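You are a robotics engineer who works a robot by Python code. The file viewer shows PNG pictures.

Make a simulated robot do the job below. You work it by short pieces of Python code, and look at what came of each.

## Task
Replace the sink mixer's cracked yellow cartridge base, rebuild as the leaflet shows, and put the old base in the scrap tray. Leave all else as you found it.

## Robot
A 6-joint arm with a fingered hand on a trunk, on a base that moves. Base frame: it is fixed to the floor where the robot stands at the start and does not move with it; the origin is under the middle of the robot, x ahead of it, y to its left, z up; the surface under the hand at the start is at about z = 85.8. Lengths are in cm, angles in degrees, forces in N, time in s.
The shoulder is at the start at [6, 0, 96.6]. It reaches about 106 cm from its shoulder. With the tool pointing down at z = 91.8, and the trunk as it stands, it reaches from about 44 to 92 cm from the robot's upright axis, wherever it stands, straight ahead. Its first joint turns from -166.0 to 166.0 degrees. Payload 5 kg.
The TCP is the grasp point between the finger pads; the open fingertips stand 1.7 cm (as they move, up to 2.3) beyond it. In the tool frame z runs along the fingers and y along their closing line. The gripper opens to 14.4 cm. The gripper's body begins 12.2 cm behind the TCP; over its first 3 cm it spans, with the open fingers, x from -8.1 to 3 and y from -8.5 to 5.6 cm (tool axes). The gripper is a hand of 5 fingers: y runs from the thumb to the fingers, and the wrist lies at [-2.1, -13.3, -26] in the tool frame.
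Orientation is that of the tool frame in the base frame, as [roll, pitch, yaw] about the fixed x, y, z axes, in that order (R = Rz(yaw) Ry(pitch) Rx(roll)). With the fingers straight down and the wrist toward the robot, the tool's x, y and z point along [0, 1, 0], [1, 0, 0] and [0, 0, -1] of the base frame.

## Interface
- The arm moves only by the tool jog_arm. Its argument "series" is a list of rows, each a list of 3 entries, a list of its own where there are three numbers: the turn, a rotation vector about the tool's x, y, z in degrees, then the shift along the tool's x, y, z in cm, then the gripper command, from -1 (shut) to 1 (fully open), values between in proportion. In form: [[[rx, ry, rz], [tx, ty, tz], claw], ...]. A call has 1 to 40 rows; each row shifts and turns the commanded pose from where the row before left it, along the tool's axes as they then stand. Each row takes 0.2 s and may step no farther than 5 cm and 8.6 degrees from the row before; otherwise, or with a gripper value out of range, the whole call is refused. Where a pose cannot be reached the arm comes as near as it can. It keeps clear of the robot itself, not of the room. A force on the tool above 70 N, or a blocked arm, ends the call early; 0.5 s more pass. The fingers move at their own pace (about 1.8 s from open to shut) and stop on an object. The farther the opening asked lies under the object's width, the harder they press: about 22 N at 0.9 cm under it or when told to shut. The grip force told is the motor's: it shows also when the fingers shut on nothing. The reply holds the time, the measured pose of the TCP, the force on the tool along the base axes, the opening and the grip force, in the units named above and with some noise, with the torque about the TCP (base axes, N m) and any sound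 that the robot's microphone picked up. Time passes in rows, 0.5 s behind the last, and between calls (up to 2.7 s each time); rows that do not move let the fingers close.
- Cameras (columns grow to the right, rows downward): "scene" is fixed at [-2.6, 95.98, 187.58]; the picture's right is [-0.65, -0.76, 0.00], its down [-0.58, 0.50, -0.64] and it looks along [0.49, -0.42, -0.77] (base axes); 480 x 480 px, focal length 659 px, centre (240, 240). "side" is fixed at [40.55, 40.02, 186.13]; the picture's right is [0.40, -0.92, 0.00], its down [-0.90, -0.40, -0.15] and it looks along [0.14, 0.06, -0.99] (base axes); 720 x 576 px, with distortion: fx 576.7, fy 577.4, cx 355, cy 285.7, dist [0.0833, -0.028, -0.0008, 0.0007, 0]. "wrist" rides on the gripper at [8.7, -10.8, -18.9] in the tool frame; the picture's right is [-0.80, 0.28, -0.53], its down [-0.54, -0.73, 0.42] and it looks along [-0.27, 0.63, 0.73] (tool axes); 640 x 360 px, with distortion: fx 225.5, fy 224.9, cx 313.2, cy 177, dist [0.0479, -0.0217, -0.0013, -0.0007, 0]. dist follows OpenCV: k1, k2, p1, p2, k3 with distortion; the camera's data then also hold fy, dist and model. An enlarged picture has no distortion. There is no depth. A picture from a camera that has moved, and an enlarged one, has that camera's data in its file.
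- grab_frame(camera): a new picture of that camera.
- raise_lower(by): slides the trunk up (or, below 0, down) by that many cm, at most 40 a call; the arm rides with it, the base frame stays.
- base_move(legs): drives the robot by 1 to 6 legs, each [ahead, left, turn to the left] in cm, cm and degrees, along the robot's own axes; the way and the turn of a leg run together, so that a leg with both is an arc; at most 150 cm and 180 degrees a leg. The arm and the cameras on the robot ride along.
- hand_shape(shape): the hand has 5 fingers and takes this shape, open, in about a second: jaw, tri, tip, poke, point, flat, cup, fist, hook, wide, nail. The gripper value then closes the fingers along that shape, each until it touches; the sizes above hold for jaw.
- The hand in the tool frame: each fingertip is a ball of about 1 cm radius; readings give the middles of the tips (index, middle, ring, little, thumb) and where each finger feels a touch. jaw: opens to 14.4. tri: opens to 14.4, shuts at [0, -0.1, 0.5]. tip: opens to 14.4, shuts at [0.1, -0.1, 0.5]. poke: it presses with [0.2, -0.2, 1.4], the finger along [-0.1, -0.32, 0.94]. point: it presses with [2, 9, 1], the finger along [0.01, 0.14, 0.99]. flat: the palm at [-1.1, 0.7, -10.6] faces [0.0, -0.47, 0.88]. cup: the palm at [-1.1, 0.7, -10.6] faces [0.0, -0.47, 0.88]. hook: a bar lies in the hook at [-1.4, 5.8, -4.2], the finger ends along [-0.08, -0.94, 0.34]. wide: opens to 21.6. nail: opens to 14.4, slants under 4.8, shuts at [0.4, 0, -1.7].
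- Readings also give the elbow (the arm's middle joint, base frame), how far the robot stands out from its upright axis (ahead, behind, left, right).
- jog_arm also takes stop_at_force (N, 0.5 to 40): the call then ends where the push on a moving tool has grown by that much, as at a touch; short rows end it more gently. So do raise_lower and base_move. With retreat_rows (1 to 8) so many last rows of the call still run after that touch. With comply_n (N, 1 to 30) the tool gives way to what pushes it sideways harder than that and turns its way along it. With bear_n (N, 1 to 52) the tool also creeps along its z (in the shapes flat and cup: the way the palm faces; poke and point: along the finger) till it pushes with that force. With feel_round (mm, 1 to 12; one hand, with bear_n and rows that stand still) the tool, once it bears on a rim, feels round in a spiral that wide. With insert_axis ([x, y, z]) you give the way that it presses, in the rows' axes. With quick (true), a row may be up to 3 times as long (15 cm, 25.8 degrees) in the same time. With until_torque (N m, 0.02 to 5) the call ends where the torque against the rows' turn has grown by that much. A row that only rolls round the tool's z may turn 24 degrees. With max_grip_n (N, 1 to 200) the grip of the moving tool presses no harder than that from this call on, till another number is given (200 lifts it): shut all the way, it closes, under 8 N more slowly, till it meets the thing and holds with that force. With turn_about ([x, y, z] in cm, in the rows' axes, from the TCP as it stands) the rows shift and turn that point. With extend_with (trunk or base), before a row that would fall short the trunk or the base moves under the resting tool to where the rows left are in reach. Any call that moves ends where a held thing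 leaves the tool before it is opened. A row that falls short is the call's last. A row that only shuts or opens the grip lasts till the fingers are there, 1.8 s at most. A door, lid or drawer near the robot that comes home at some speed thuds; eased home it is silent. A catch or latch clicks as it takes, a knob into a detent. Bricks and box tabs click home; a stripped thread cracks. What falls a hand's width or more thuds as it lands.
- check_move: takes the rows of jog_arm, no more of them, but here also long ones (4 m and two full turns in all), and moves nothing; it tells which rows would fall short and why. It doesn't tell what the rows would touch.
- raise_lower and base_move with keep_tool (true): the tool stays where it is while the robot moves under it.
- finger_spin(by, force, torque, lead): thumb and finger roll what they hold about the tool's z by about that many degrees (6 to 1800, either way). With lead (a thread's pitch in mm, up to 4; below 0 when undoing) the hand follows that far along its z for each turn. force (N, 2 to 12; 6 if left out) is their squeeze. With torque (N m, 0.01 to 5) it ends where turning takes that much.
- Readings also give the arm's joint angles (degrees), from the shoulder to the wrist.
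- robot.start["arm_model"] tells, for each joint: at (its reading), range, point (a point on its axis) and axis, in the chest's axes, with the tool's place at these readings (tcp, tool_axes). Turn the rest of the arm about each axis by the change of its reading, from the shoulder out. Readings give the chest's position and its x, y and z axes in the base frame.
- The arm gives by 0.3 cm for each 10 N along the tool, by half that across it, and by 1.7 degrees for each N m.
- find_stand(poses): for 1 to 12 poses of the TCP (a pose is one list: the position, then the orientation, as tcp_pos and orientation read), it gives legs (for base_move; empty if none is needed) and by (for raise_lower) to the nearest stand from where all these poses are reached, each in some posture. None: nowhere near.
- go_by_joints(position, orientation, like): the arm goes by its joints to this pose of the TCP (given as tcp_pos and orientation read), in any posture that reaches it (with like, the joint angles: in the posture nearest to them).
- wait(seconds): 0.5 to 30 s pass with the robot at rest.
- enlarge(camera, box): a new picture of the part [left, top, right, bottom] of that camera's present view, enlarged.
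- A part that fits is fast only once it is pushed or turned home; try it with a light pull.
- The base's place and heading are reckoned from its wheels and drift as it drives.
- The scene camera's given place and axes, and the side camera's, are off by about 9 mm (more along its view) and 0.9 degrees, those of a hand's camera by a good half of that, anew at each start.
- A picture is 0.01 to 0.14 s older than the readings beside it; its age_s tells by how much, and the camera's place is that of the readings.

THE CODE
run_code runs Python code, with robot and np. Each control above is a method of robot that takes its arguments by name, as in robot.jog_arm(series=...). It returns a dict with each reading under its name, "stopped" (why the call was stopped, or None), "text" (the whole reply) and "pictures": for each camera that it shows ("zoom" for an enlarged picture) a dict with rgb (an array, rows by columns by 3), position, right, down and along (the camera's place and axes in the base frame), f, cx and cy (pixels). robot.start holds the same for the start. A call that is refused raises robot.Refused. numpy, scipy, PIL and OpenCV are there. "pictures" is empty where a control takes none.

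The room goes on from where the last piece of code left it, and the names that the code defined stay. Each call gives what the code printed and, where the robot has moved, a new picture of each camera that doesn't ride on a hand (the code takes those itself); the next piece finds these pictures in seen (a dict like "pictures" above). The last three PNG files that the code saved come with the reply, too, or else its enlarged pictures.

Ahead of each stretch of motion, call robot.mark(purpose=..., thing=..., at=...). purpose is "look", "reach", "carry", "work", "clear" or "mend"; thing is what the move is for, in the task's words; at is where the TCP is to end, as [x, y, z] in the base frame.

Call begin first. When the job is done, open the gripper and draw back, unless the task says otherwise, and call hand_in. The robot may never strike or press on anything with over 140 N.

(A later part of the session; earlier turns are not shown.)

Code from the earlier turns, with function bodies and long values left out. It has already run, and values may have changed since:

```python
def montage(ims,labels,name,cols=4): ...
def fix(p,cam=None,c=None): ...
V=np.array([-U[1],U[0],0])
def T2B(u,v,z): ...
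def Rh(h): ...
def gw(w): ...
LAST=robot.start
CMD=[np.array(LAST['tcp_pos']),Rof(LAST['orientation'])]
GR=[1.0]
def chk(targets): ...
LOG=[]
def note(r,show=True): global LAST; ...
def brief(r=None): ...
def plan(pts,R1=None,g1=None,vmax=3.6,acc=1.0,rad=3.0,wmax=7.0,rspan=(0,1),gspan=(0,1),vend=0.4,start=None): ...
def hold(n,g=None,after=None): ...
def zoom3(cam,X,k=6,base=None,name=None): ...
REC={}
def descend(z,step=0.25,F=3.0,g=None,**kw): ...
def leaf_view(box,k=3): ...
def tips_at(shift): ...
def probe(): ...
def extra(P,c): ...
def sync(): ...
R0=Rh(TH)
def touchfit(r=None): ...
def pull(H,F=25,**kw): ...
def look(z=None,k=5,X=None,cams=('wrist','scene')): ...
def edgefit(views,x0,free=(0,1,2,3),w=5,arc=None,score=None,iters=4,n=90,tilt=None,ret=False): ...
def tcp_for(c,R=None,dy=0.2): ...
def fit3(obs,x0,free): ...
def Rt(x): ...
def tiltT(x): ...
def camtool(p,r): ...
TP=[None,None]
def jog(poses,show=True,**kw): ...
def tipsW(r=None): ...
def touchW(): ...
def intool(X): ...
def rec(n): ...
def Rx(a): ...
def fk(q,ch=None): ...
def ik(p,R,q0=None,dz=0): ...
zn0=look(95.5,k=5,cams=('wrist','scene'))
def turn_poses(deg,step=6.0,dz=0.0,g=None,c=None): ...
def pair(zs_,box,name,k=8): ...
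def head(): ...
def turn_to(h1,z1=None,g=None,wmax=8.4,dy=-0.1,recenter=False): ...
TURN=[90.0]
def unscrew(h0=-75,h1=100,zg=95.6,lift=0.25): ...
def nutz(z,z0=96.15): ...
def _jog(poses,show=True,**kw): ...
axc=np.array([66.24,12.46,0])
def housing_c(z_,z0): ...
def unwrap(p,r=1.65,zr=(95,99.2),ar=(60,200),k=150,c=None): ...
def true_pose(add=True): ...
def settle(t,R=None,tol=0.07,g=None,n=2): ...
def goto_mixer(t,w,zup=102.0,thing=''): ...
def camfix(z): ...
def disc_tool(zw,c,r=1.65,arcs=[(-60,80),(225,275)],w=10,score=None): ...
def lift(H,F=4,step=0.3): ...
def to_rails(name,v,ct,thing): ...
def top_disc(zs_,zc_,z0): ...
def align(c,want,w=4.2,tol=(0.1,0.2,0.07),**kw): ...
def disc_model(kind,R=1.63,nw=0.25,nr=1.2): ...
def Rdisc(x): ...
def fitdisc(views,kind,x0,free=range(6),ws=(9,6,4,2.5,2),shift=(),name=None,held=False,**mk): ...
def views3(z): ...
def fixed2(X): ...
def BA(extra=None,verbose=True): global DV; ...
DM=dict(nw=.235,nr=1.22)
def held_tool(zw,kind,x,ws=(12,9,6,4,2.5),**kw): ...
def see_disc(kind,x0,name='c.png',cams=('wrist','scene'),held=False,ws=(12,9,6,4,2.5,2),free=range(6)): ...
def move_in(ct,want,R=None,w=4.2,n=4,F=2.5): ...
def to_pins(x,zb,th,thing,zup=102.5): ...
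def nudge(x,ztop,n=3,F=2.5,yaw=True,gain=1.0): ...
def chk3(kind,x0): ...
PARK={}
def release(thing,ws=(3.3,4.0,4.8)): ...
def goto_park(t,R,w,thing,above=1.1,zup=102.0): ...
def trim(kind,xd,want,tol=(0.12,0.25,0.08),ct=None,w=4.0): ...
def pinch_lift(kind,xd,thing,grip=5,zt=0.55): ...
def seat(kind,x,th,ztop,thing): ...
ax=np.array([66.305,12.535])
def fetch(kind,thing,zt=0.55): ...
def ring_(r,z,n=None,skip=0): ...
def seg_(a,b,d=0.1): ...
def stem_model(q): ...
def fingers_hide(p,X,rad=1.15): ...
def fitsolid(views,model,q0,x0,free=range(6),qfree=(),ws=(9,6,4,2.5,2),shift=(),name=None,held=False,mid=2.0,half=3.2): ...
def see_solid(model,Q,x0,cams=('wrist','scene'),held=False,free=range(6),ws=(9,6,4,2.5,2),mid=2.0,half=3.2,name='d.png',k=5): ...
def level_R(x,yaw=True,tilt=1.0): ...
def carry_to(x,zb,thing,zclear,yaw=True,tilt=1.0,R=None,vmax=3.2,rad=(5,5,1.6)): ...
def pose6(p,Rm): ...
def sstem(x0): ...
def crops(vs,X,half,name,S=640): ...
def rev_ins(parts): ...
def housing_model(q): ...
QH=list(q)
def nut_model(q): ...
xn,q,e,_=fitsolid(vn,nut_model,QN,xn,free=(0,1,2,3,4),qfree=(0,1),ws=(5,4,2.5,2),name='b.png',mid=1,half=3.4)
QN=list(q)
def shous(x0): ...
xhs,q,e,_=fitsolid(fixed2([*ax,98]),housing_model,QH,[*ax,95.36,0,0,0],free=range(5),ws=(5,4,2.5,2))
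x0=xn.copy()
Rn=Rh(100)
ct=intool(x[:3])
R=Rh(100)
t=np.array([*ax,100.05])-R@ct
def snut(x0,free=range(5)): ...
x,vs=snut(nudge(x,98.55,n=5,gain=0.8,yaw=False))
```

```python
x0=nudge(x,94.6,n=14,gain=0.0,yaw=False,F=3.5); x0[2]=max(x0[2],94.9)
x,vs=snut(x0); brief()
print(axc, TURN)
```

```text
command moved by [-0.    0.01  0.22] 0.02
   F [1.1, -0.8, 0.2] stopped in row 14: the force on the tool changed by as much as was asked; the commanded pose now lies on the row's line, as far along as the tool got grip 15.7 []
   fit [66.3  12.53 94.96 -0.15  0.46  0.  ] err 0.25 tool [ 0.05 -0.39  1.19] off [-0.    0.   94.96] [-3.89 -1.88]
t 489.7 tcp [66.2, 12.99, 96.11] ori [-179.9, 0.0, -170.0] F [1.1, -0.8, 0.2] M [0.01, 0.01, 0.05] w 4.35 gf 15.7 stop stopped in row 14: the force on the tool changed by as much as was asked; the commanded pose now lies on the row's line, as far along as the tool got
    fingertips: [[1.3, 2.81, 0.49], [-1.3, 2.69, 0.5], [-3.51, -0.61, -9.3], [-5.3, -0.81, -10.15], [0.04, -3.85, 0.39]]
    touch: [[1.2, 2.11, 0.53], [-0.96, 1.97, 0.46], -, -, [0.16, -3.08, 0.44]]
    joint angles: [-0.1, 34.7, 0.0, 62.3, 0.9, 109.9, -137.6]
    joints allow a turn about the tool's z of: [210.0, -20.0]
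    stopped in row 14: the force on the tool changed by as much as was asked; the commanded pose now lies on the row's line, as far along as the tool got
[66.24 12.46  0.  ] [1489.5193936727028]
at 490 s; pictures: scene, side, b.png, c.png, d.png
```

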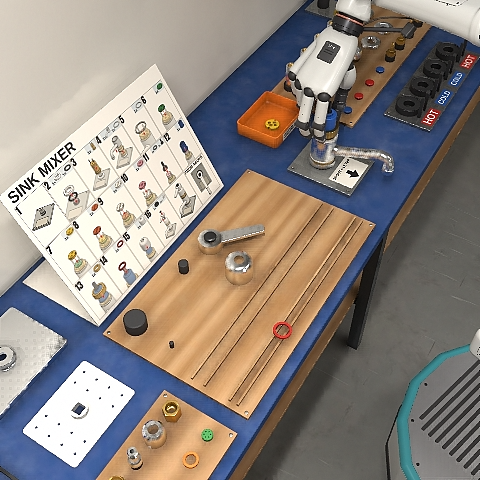

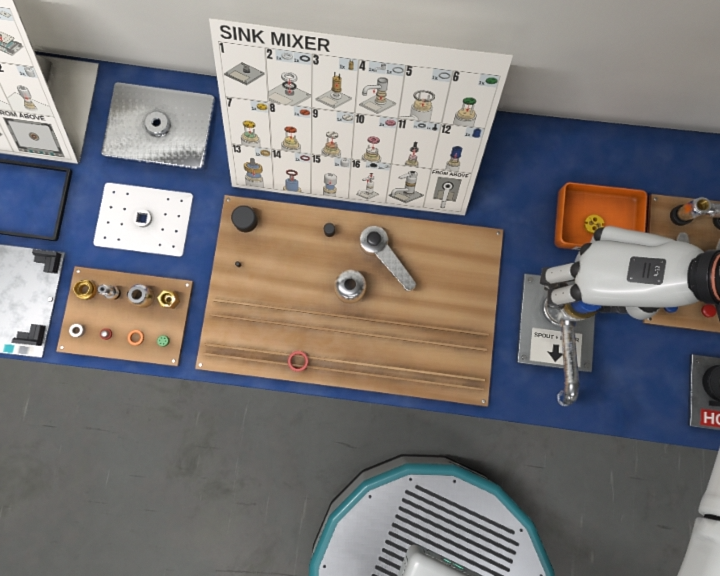

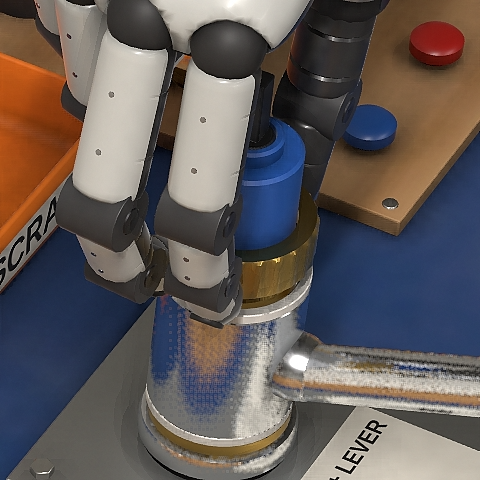

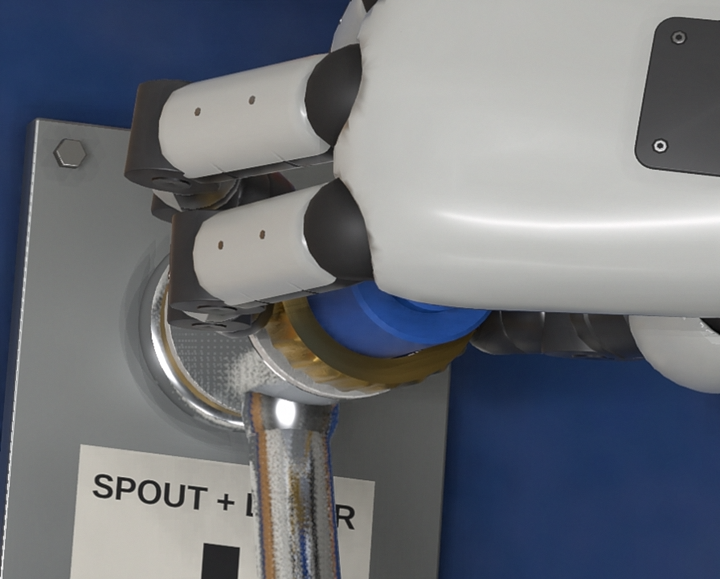

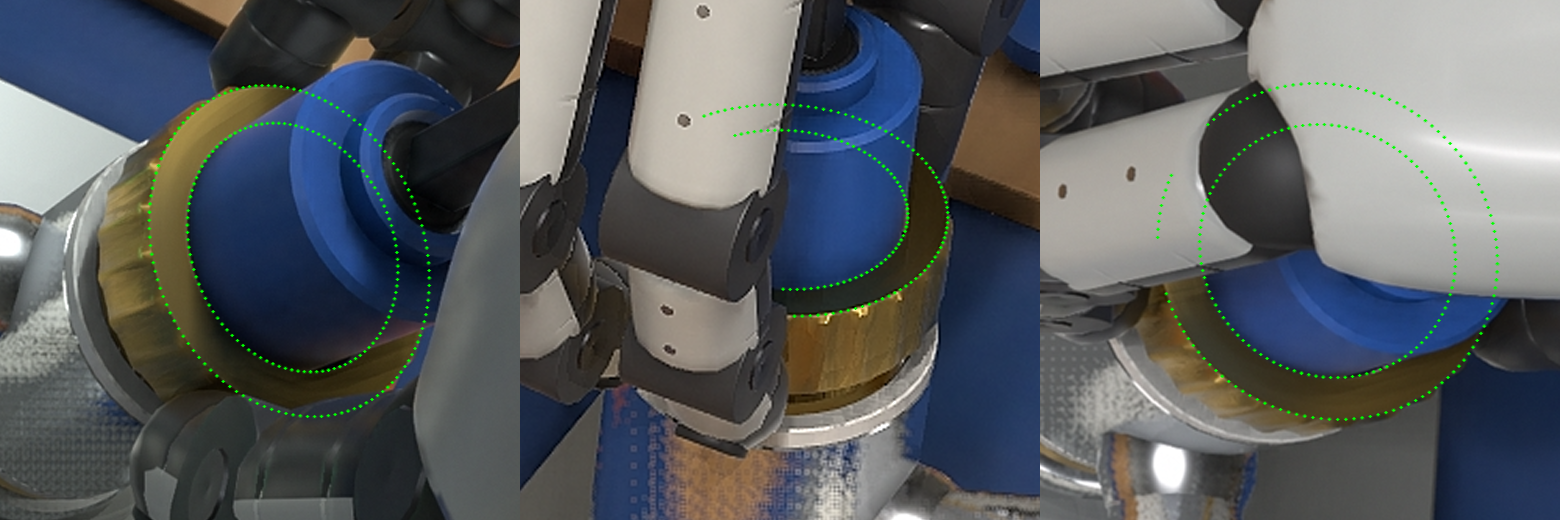

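```python
print(CMD[0],CMD[0]+CMD[1]@np.array([0.05,-0.35,0]),TP[0])
# tight height from the pictures taken before undoing it
try:
    x_t,_,e,_=fitsolid([fix(zn0[1])],nut_model,QN,[*ax,94.3,0,0,0],free=(2,),ws=(6,4,2.5,2),name='a.png',mid=1.2,half=3.6); print('tight was',x_t,e,len(zn0))
except Exception as ex: print(ex)
axc=np.array([66.28,12.52,0.0]); TURN[0]=0
robot.mark(purpose='work',thing='brass nut',at=[*axc[:2],CMD[0][2]-0.2])
h0=head(); p_=turn_to(-75,CMD[0][2]-0.22); jog(p_+hold(2,after=p_),until_torque=0.45); TURN[0]+=h0-head(); print('turned',TURN)
def nut_h(z0,name='d.png'):
    z=look(X=np.array([*ax,z0+1.2]),k=4,cams=('scene',)); vs=[fix(z[0])]
    def m(q):
        P,T,ins=nut_model(q); ih=rev_ins([(0-1,1.95,0,4.8)])
        return P,T,lambda Q:ins(Q)|ih(Q)
    x,_,e,_=fitsolid(vs,m,QN,[*ax,z0,0,0,0],free=(2,),ws=(6,4,2.5,2),name=name,held=True,mid=1.2,half=4.2); print('   nut bottom',round(x[2],3),'err',e); return x[2]
zb=nut_h(94.88)
```

```text
[66.25 12.92 96.09] [66.26 12.57 96.09] [66.29 12.93 96.15]
tight was [66.31 12.54 94.38  0.    0.    0.  ] 0.25 2
t 495.1 tcp [66.2, 12.03, 96.13] ori [180.0, -0.3, 15.0] F [-1.3, -0.7, 3.3] M [-0.02, -0.05, 0.03] w 4.37 gf 15.8 stop None
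    mean force: [-2.85, -2.33, 4.44]
    fingertips: [[1.21, 2.77, 0.53], [-1.3, 2.69, 0.5], [-3.51, -0.61, -9.3], [-5.3, -0.81, -10.15], [0.04, -3.85, 0.39]]
    touch: [[1.08, 2.09, 0.48], [-1.04, 1.99, 0.58], -, -, [0.11, -3.11, 0.43]]
    joint angles: [-24.0, 25.5, 0.0, 76.4, -68.9, 103.3, 72.1]
    joints allow a turn about the tool's z of: [40.0, -200.0]
    cmd [66.32 12.14 95.87] true [66.28 12.17 96.07] dT [-0.04  0.04  0.21] drot [ 0.02 -0.29  0.03]
turned [175.00017673603872]
   nut bottom 94.909 err 0.25
at 495 s; pictures: scene, side, a.png, d.png
```

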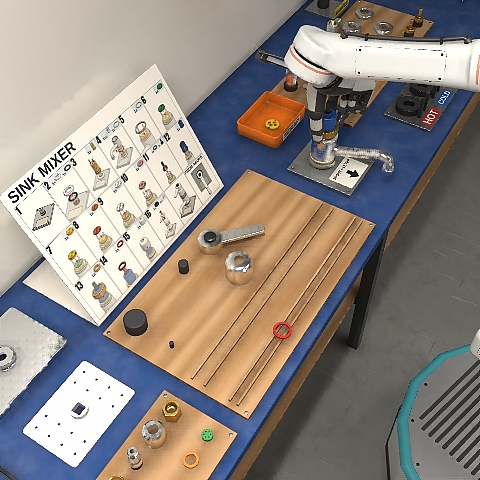

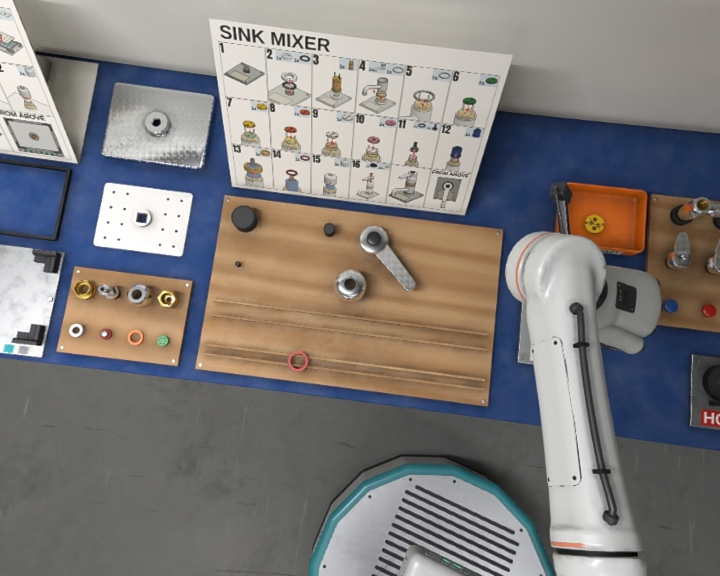

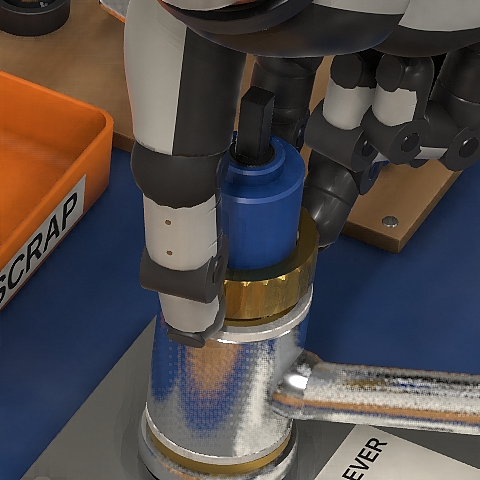

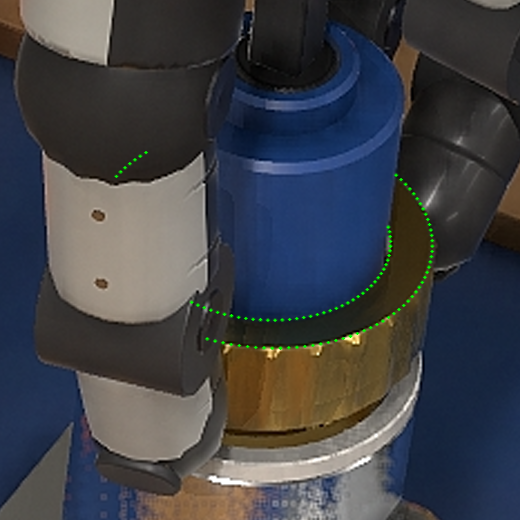

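```python
def screw(zb,h0=100,h1=-75,T=0.45,grip=18,press=0.06):
    zg=zb+1.22
    robot.mark(purpose='reach',thing='brass nut',at=[*axc[:2],zg])
    o=hold(1,gw(6.8)); GR[0]=gw(6.8)
    jog(o+turn_to(h0,zg,recenter=True),show=False)
    dz=0.15*(h0-h1)/360+press
    robot.mark(purpose='work',thing='brass nut',at=[*axc[:2],zg-dz])
    jog(hold(1,-1),show=False,max_grip_n=grip); print('   grip',LAST['grip_width'],LAST['grip_force'],LAST['ft_force'],LAST.get('touch'))
    p_=turn_to(h1,zg-dz); r=jog(p_,until_torque=T,show=False); TURN[0]+=h0-head()
    print('   turned',TURN,'F',r['ft_force'],'M',r['moment'],r['stopped'],[l for l in r['text'].split('\n') if 'hear' in l or 'sound' in l])
    return r
for i in range(3):
    r=screw(zb)
    zb=nut_h(zb-0.07)
    if r['stopped']: break
```

```text
grip 4.68 18.0 [0.1, 0.4, 0.0] [[1.08, 2.42, 0.59], [-0.97, 2.38, 0.69], None, None, [-0.06, -2.83, 0.39]]
    command moved by [0.02 0.05 0.08] 0.02
   turned [350.01877403633387] F [1.5, 1.4, 0.3] M [0.03, 0.06, 0.04] None []
   nut bottom 94.839 err 0.26
   grip 4.6 18.0 [0.5, -1.1, 0.1] [[1.05, 2.36, 0.49], [-1.16, 2.37, 0.46], None, None, [-0.11, -2.82, 0.32]]
    command moved by [-0.   -0.04 -0.09] 0.02
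   turned [525.0380950934374] F [-3.0, -4.1, 2.2] M [-0.08, 0.05, -0.02] None []
   nut bottom 94.767 err 0.25
    command moved by [0.03 0.11 0.1 ] 0.01
   grip 4.54 17.8 [-0.6, 0.8, 0.1] [[0.89, 2.31, 0.64], [-0.78, 2.31, 0.51], None, None, [0.02, -2.9, 0.49]]
   turned [700.0380950934374] F [-3.5, -1.5, 4.7] M [0.02, 0.04, 0.04] None []
   nut bottom 94.699 err 0.26
at 537 s; pictures: scene, side, a.png, d.png
```

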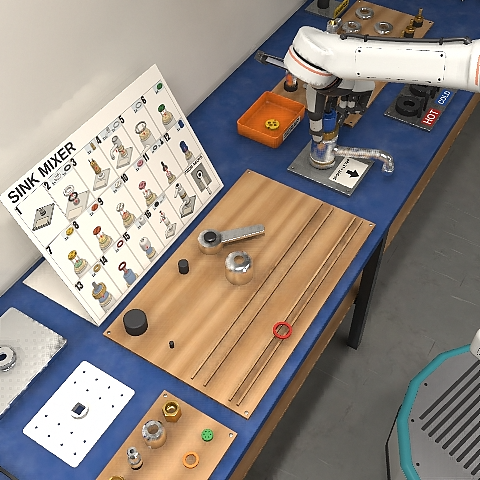

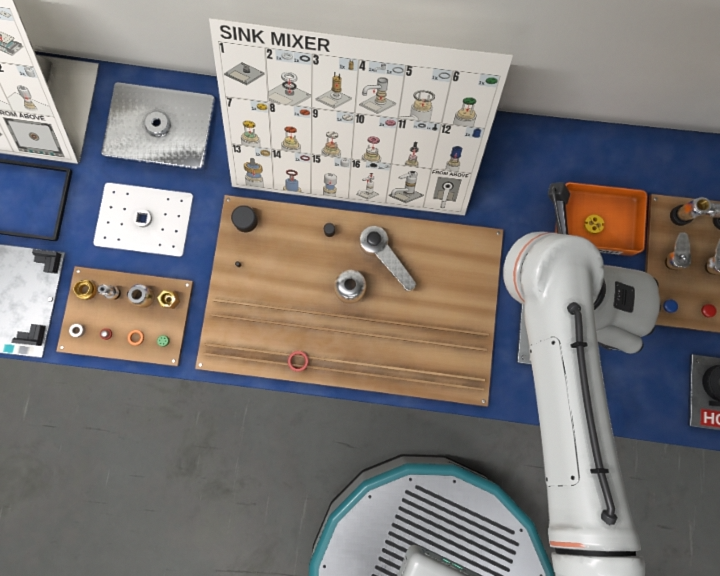

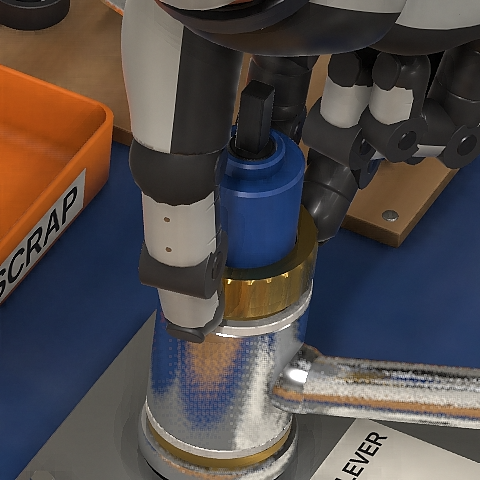

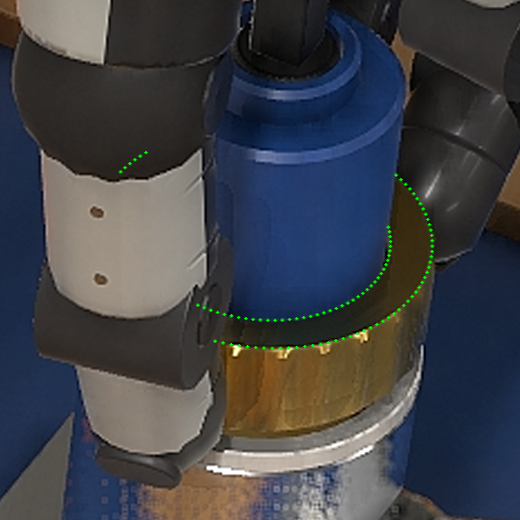

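```python
for i in range(4):
    r=screw(max(zb,94.45))
    zb=nut_h(zb-0.07)
    if r['stopped']: break
```

```text
command moved by [-0.02 -0.07 -0.04] 0.01
   grip 4.56 18.4 [-0.7, 0.2, 0.1] [[0.93, 2.62, 0.65], [-0.93, 2.53, 0.65], None, None, [0.07, -2.77, 0.34]]
    command moved by [0.01 0.07 0.05] 0.02
   turned [875.0617019259684] F [-1.7, -4.4, 0.1] M [-0.05, 0.03, 0.04] None []
   nut bottom 94.619 err 0.25
   grip 4.65 18.0 [0.7, 0.0, -0.1] [[0.98, 2.5, 0.53], [-0.97, 2.26, 0.5], None, None, [0.13, -2.8, 0.42]]
    command moved by [ 0.09  0.02 -0.05] 0.02
   turned [1050.078851666312] F [-6.2, -4.2, 2.7] M [-0.03, 0.03, 0.05] None []
   nut bottom 94.548 err 0.23
    command moved by [ 0.03  0.05 -0.09] 0.01
   grip 4.48 18.5 [0.2, -1.6, 0.1] [[1.08, 2.36, 0.61], [-1.03, 2.3, 0.61], None, None, [0.12, -2.96, 0.36]]
   turned [1225.078851666312] F [-0.8, -1.7, -0.2] M [-0.09, 0.03, 0.03] None []
   nut bottom 94.474 err 0.25
    command moved by [-0.07  0.05 -0.01] 0.01
   grip 4.56 18.2 [-0.8, -0.2, 0.7] [[1.02, 2.41, 0.65], [-0.94, 2.44, 0.6], None, None, [-0.07, -2.95, 0.42]]
    command moved by [-0.01  0.01 -0.09] 0.02
   turned [1400.0969200517427] F [-2.1, -1.2, 0.1] M [-0.09, 0.02, 0.09] None []
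   nut bottom 94.401 err 0.25
at 594 s; pictures: scene, side, a.png, d.png
```

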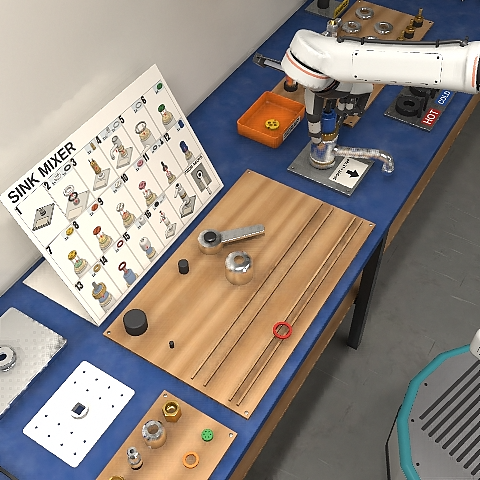

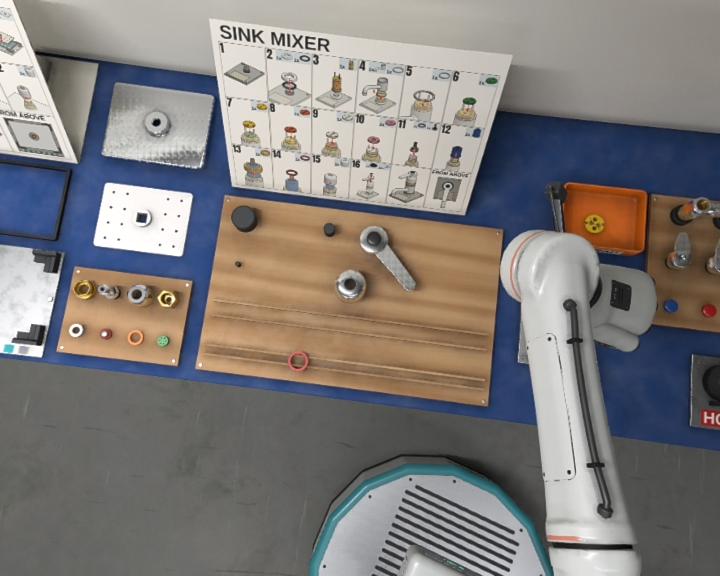

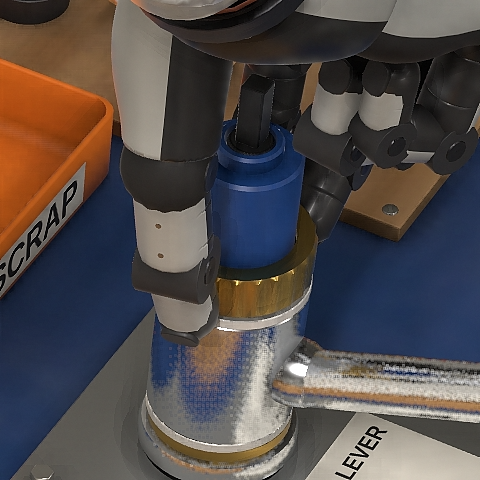

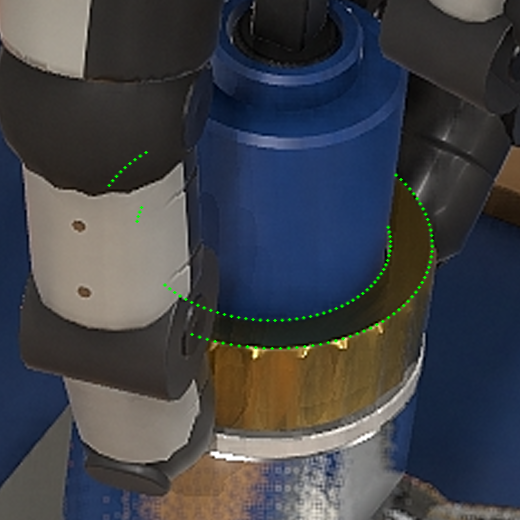

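```python
t0=REC['nut_pick'][2]['clock']; t1=REC['nut_free'][2]['clock']; print(t0,t1)
for l in LOG:
    if t0-1<=l['clock']<=t0+60: print(l['clock'],l['orientation'],l['ft_force'],l['moment'],l['grip_force'],l['stopped'],[s for s in l['text'].split('\n') if any(w in s for w in('hear','sound','roll','torque'))])
```

```text
83.2 207.5
83.2 [-179.8, 0.1, 106.5] [0.9, 0.3, -0.4] [-0.01, 0.04, 0.06] 21.3 None []
85.6 [179.9, 0.2, 146.6] [3.2, 2.3, 0.5] [-0.02, 0.02, -0.02] 21.9 None []
87.7 [-179.9, 0.1, -163.2] [2.5, 4.3, -0.1] [0.08, 0.0, -0.04] 22.0 None []
95.5 [179.7, 0.1, 15.1] [-0.6, -0.5, -0.1] [-0.02, -0.02, 0.03] 0.1 None []
97.5 [179.7, 0.2, 15.2] [-0.4, 2.2, 0.2] [0.01, 0.0, -0.01] 18.6 None []
103.0 [179.8, 0.3, -170.0] [-0.9, 3.8, -5.0] [0.12, -0.05, -0.07] 18.6 None []
110.7 [179.8, 0.1, 15.2] [0.3, 0.4, 0.2] [0.01, 0.0, -0.02] 0.2 None []
112.4 [179.7, 0.1, 15.2] [1.0, -1.3, 0.0] [0.02, 0.04, 0.02] 18.1 None []
117.9 [179.7, -0.1, -170.2] [-5.9, 7.1, -1.9] [0.14, 0.04, -0.05] 18.6 None []
125.6 [-180.0, -0.1, 15.1] [-0.1, -0.5, 0.5] [0.02, -0.02, -0.01] 0.0 None []
127.1 [180.0, -0.1, 15.2] [-1.9, 0.5, 2.0] [0.01, 0.04, 0.02] 18.1 None []
132.9 [179.8, 0.0, -169.9] [-4.8, 3.1, -0.5] [0.05, 0.0, -0.01] 18.0 None []
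134.1 [179.9, 0.1, -169.9] [-1.5, 2.5, 0.7] [0.06, 0.03, 0.0] 17.8 stopped in row 3: the force on the tool changed by as much as was asked; the commanded pose now lies on the row's line, as far along as the tool got []
141.0 [179.8, 0.0, 15.0] [-0.1, 0.6, 0.5] [0.0, 0.03, 0.0] 0.0 None []
142.4 [179.8, 0.1, 15.0] [1.9, -1.3, -0.1] [-0.05, 0.0, 0.0] 18.3 None []
at 594 s; pictures: none, as the robot has not moved
```

```python
zg=95.62; h0=75
robot.mark(purpose='reach',thing='brass nut',at=[*axc[:2],zg])
o=hold(1,gw(6.8)); GR[0]=gw(6.8)
jog(o+turn_to(h0,zg,recenter=True),show=False)
robot.mark(purpose='work',thing='brass nut',at=[*axc[:2],zg-0.05])
jog(hold(1,-1),show=False,max_grip_n=20); brief()
p_=turn_to(-60,zg-0.08,wmax=4.2); print(len(p_)); r=jog(p_,until_torque=0.35); TURN[0]+=h0-head(); print(TURN,head())
zb=nut_h(94.38)
```

```text
t 601.6 tcp [66.34, 12.62, 95.68] ori [-180.0, 0.2, 164.6] F [-1.0, -0.1, 1.2] M [0.01, 0.01, 0.02] w 4.59 gf 20.4 stop None
    mean force: [-0.19, 0.07, 0.02]
    fingertips: [[1.16, 3.07, 0.57], [-1.2, 3.12, 0.52], [-3.53, -0.99, -8.53], [-5.13, -1.11, -9.29], [-0.01, -3.66, 0.36]]
    touch: [[0.98, 2.44, 0.6], [-1.14, 2.41, 0.47], -, -, [-0.12, -2.78, 0.37]]
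    joint angles: [0.8, 23.6, 0.0, 79.7, 14.1, 83.6, -110.9]
    joints allow a turn about the tool's z of: [190.0, -50.0]
37
    command moved by [0.06 0.12 0.05] 81.27
t 606.1 tcp [66.41, 12.61, 95.66] ori [179.9, -0.1, 111.9] F [0.5, -2.0, -0.4] M [-0.02, 0.08, 0.28] w 4.38 gf 20.1 stop stopped in row 17: the torque grew by the amount asked; the commanded pose is now the measured one
    fingertips: [[1.32, 3.02, 0.59], [-1.33, 3.16, 0.46], [-3.48, -0.55, -9.3], [-5.22, -0.78, -10.04], [-0.01, -3.66, 0.36]]
    touch: [[1.04, 2.37, 0.63], [-0.85, 2.54, 0.48], -, -, [-0.11, -2.77, 0.44]]
    joint angles: [-6.4, 8.1, 0.0, 100.5, 4.9, 42.3, -36.2]
    joints allow a turn about the tool's z of: [140.0, -100.0]
    stopped in row 17: the torque grew by the amount asked; the commanded pose is now the measured one
    cmd [66.36 12.55 95.59] true [66.42 12.59 95.69] dT [0.08 0.02 0.1 ] drot [-0.08  0.08  0.64]
[1453.8251388903218] 21.271781161420886
   nut bottom 94.375 err 0.25
at 606 s; pictures: scene, side, a.png, d.png
```

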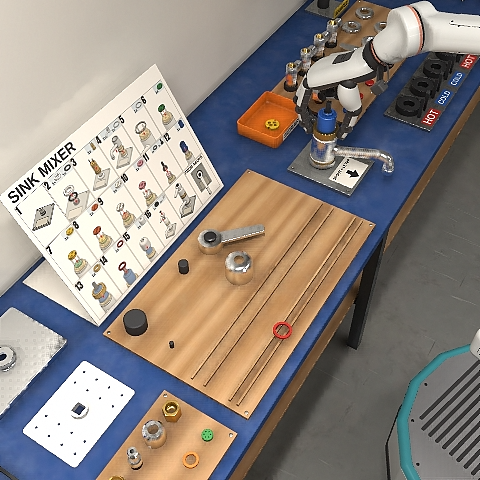

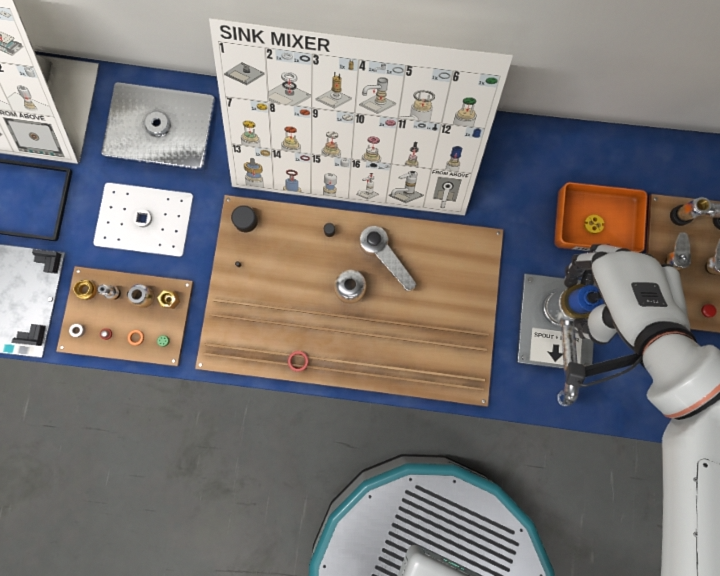

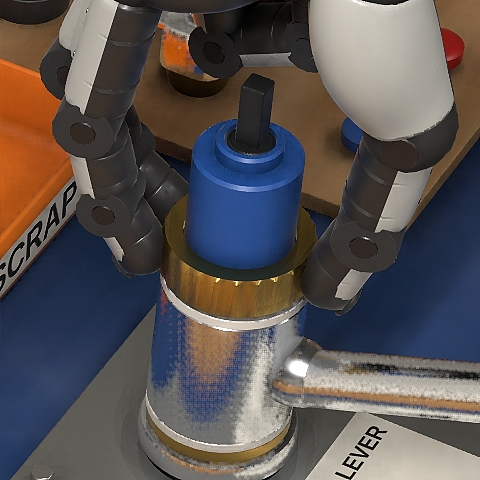

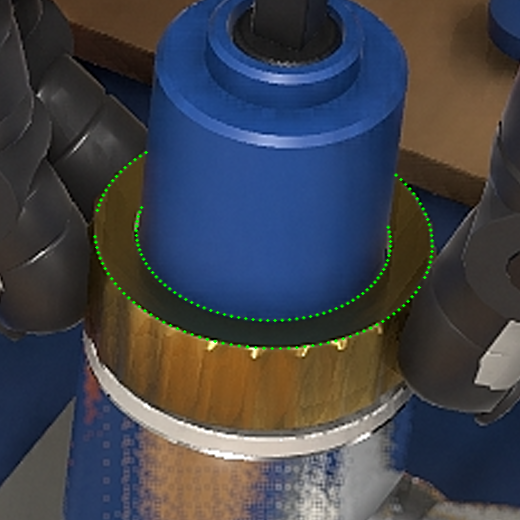

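```python
rec('nut_tight')
a=unwrap(fix(zn0[1]),r=2.72,zr=(93.8,96.4),ar=(60,200)); b=unwrap(fix(zoom3('scene',[*ax,95.5])),r=2.72,zr=(93.8,96.4),ar=(60,200))
montage([a,b],['before','now'],'a.png',cols=2)
xr,e,_=fitdisc(fixed2(PARK['red'][:3]),'red',PARK['red'],free=(0,1,2,3,4),ws=(6,4,2.5,2),name='b.png',**DM); print(xr,e,PARK['red'])
Xd=np.array([55.0,46.7,88.3]); vd=fixed2(Xd); crops(vd,Xd,4.0,'c.png')
```

```text
[39.9  49.86 86.94  0.21 -1.34  0.  ] 0.71 [39.9  49.86 86.94  0.15 -1.15  0.  ]
at 606 s; pictures: a.png, b.png, c.png
```

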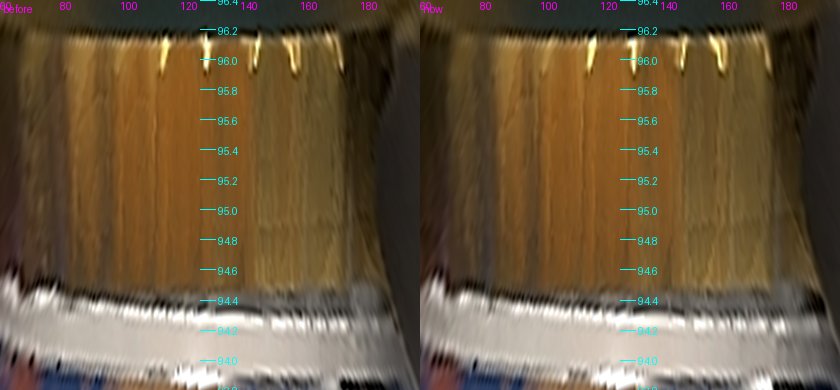

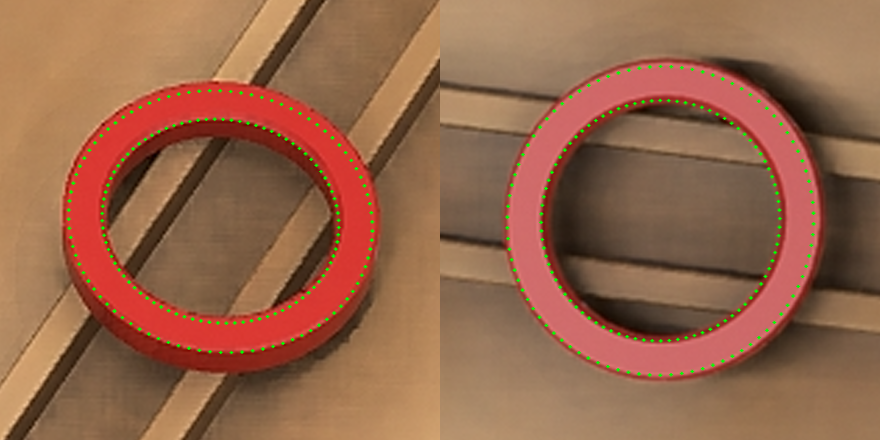

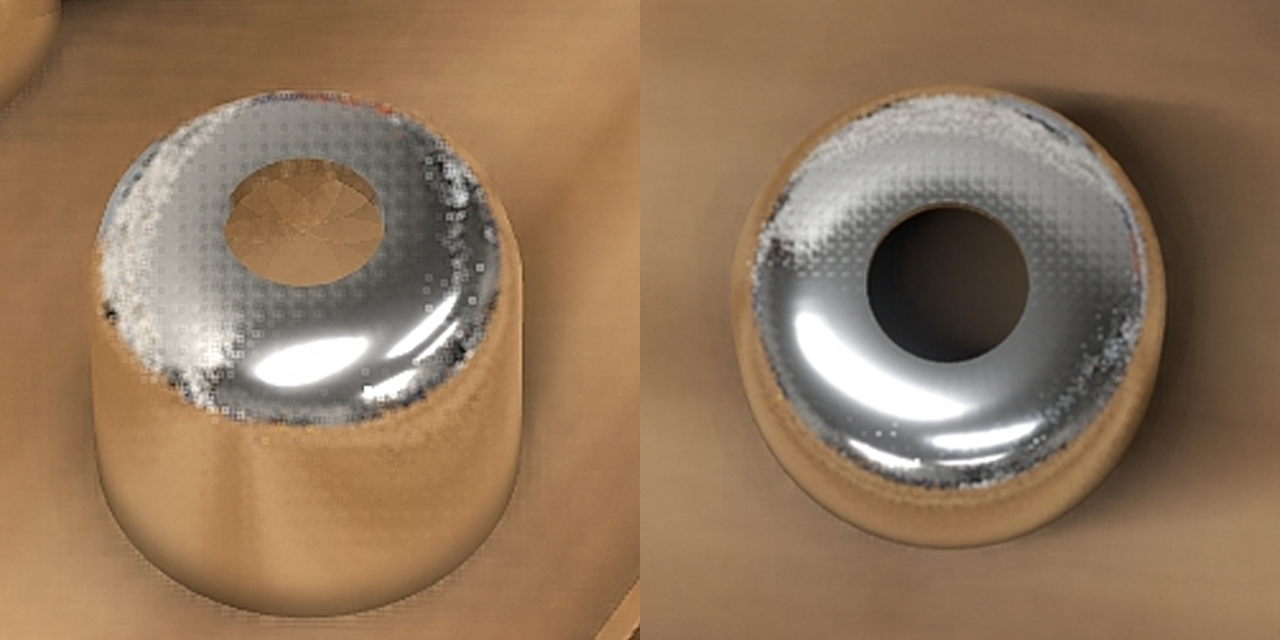

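```python
robot.mark(purpose='clear',thing='brass nut',at=[*(CMD[0][:2]+2*V[:2]),107.0])
o=[(CMD[0],CMD[1],gw(w)) for w in (5.4,6.4,7.2)]; GR[0]=gw(7.2)
jog(o+plan([np.r_[CMD[0][:2],105],np.r_[CMD[0][:2]+2.0*V[:2],107]],R0,gw(7.2),rad=1.2,acc=0.8),show=False)
brief(note(robot.hand_shape(shape='tip'),False)); GR[0]=1.0
xd=PARK['red'].copy(); xd[3:6]=0; want=np.array([0.05,0.05,0.55]); t=xd[:3]-R0@want
robot.mark(purpose='reach',thing='red ring',at=t.tolist())
jog(plan([T2B(62,8,106),[t[0],t[1],t[2]+8],t+[0,0,0.9]],R0,gw(4.8),rad=[6,4],gspan=(0.1,0.7),acc=0.8,vend=0.3),show=False)
def red_model(q):
    Ro,Ri,H=q
    E=[ring_(Ro,0,90),ring_(Ro,H-0.04,90),ring_(Ri,0,70),ring_(Ri,H-0.04,70)]
    return np.vstack([e[0] for e in E]),np.vstack([e[1] for e in E]),rev_ins([(Ri,Ro,0,H)])
z=look(X=xd[:3],k=6,cams=('wrist',)); ct,e=held_tool(z[0],'red',xd,name='c.png'); print('   ',ct,e,intool(xd[:3]))
```

```text
t 610.7 tcp [65.83, 14.5, 107.15] ori [-179.9, 0.0, 106.6] F [-0.5, 0.1, 0.1] M [-0.05, -0.03, 0.06] w 13.18 gf 0.1 stop None
    fingertips: [[0.1, 7.99, 0.47], [-1.32, -0.53, -6.41], [-3.5, -1.02, -7.79], [-5.09, -1.1, -8.82], [0.18, -8.13, 0.31]]
    joint angles: [-10.2, 5.3, 0.0, 87.7, -10.7, 58.7, -24.1]
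    [0.18 0.08 1.43] 1.12 [0.17 0.08 1.43]
at 616 s; pictures: scene, side, a.png, c.png
```

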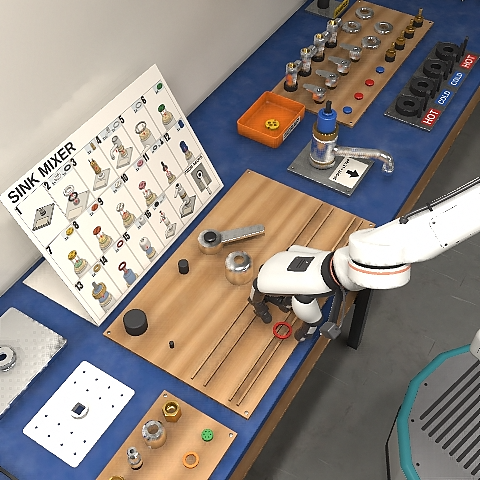

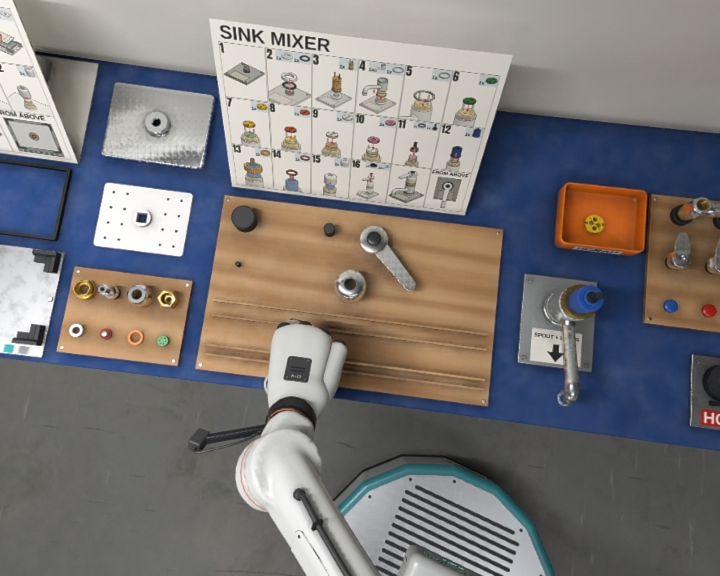

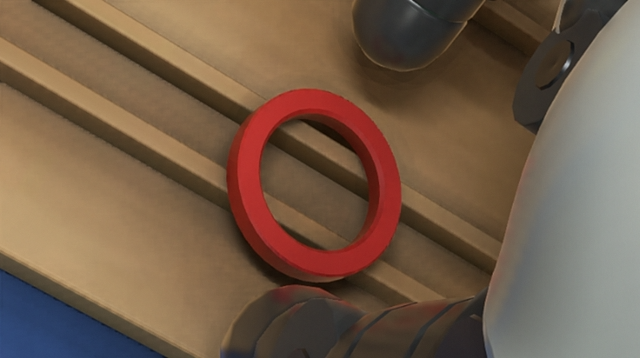

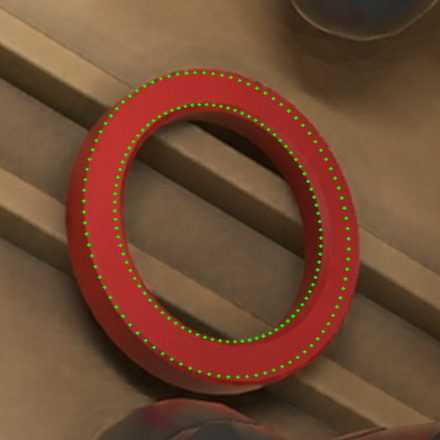

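```python
vs=[camfix(z[0]),fix(zoom3('scene',xd[:3]))]
def red_model(q):
    Ro,Ri,H,c=q
    E=[ring_(Ro,0,90),ring_(Ro,H-c,90),ring_(Ri,0,70),ring_(Ri,H-c,70)]
    return np.vstack([e[0] for e in E]),np.vstack([e[1] for e in E]),rev_ins([(Ri,Ro,0,H-c),(Ri+c,Ro-c,0,H)])
QR=[1.7,1.2,0.45,0.08]
xr,q,e,_=fitsolid(vs,red_model,QR,[39.9,49.86,86.49],free=(0,1,2),qfree=(0,1,2),ws=(5,4,2.5,2),name='b.png',held=True,mid=0.2,half=2.4); print(xr,q,e); QR=list(q)
move_in(ct,np.array([0.07,0.03,0.53]),w=4.3); print(LAST['stopped'],LAST.get('touch'),LAST['ft_force'])
x,vs=see_solid(red_model,QR,xr,cams=('wrist',),held=True,free=(0,1),mid=0.2,half=2.4,k=6,ws=(7,5,3,2)); print(intool(xr[:3]),TP[0])
```

```text
[39.95 49.79 86.5   0.    0.    0.  ] [1.7  1.24 0.47 0.08] 0.24
    command moved by [-0.01 -0.05  0.08] 0.02
stopped in row 4: the force on the tool changed by as much as was asked; the commanded pose now lies on the row's line, as far along as the tool got [[0.45, 3.43, 1.93], None, None, None, None] [-0.2, -0.5, 0.5]
   fit [39.88 49.79 86.5   0.    0.    0.  ] err 0.25 tool [-0.02  0.05  1.01] off [-14.68  43.26  86.5 ] []
[-0.05  0.13  1.01] [39.82 49.8  87.51]
at 618 s; pictures: scene, side, b.png, a.png, d.png
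```

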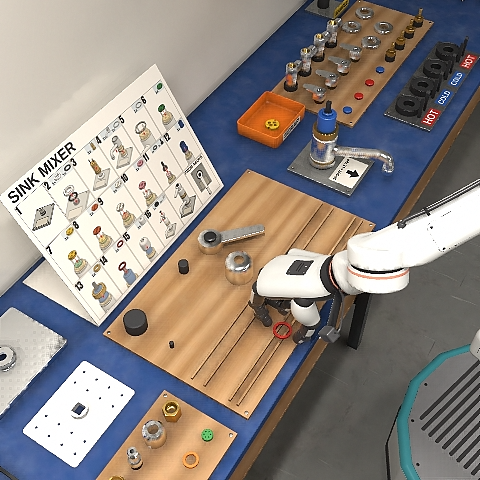

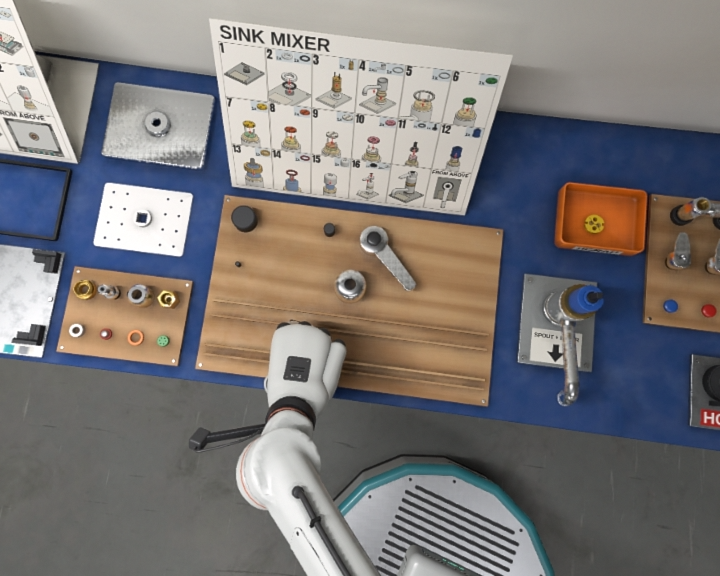

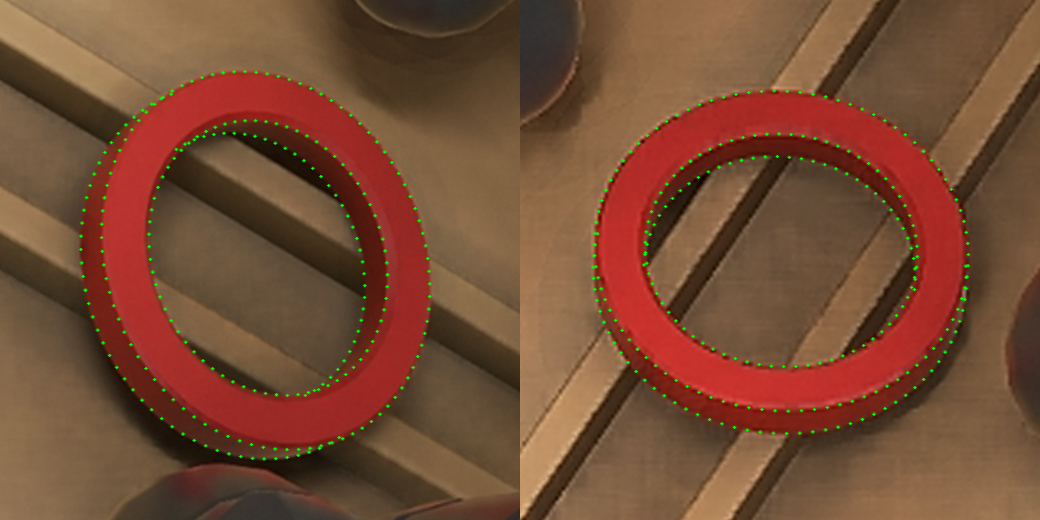

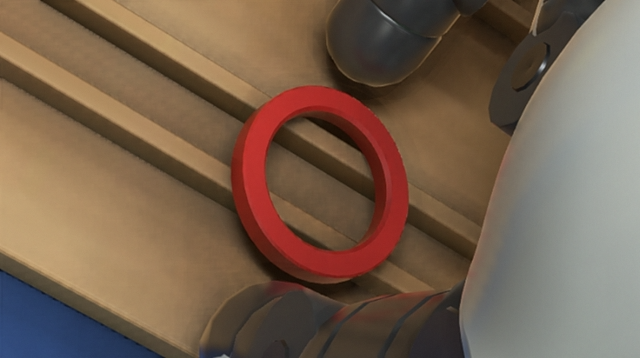

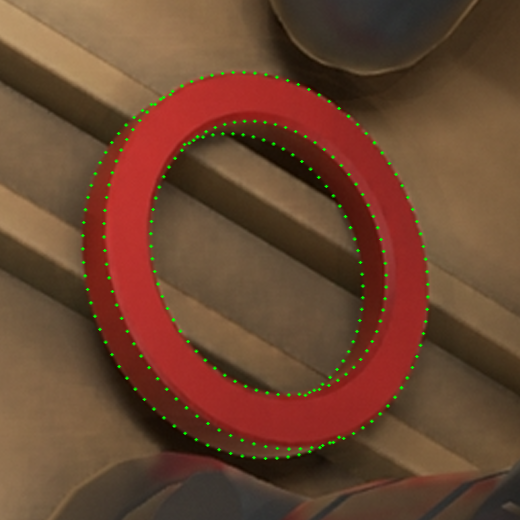

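```python
jog(hold(4,-1),max_grip_n=4,show=False); print('   touch',LAST.get('touch'),LAST['grip_width'],LAST['grip_force'],LAST.get('mean force'))
robot.mark(purpose='carry',thing='red ring',at=[*ax,100.7])
jog([(CMD[0]+[0,0,d],CMD[1],-1) for d in (0.15,0.4,0.8,1.4)],show=False); brief()
x0=xr.copy(); x0[2]+=1.4
x,vs=see_solid(red_model,QR,x0,held=True,free=range(5),mid=0.2,half=2.6,k=6)
```

```text
touch [[0.16, 1.82, 0.8], None, None, None, [-0.13, -1.67, 0.65]] 2.79 4.0 [-0.15, 0.06, 1.03]
t 620.7 tcp [40.03, 49.94, 89.01] ori [-179.9, 0.0, 106.7] F [0.3, -0.4, 0.2] M [-0.01, -0.03, 0.03] w 2.75 gf 4.1 stop None
    fingertips: [[0.06, 2.43, 0.58], [-1.25, -0.49, -7.81], [-3.6, -0.78, -8.95], [-5.23, -1.05, -9.6], [0.03, -2.64, 0.33]]
    touch: [[0.12, 1.64, 0.62], -, -, -, [-0.09, -1.73, 0.65]]
    joint angles: [-63.7, 11.1, 0.0, 106.2, -53.4, 50.0, 59.3]
    joints allow a turn about the tool's z of: [110.0, -30.0]
   fit [39.93 49.95 88.17 -2.34 -3.85  0.  ] err 0.51 tool [ 0.11 -0.09  0.89] off [-14.59  43.39  88.17] []
at 621 s; pictures: scene, side, a.png, b.png, d.png
```

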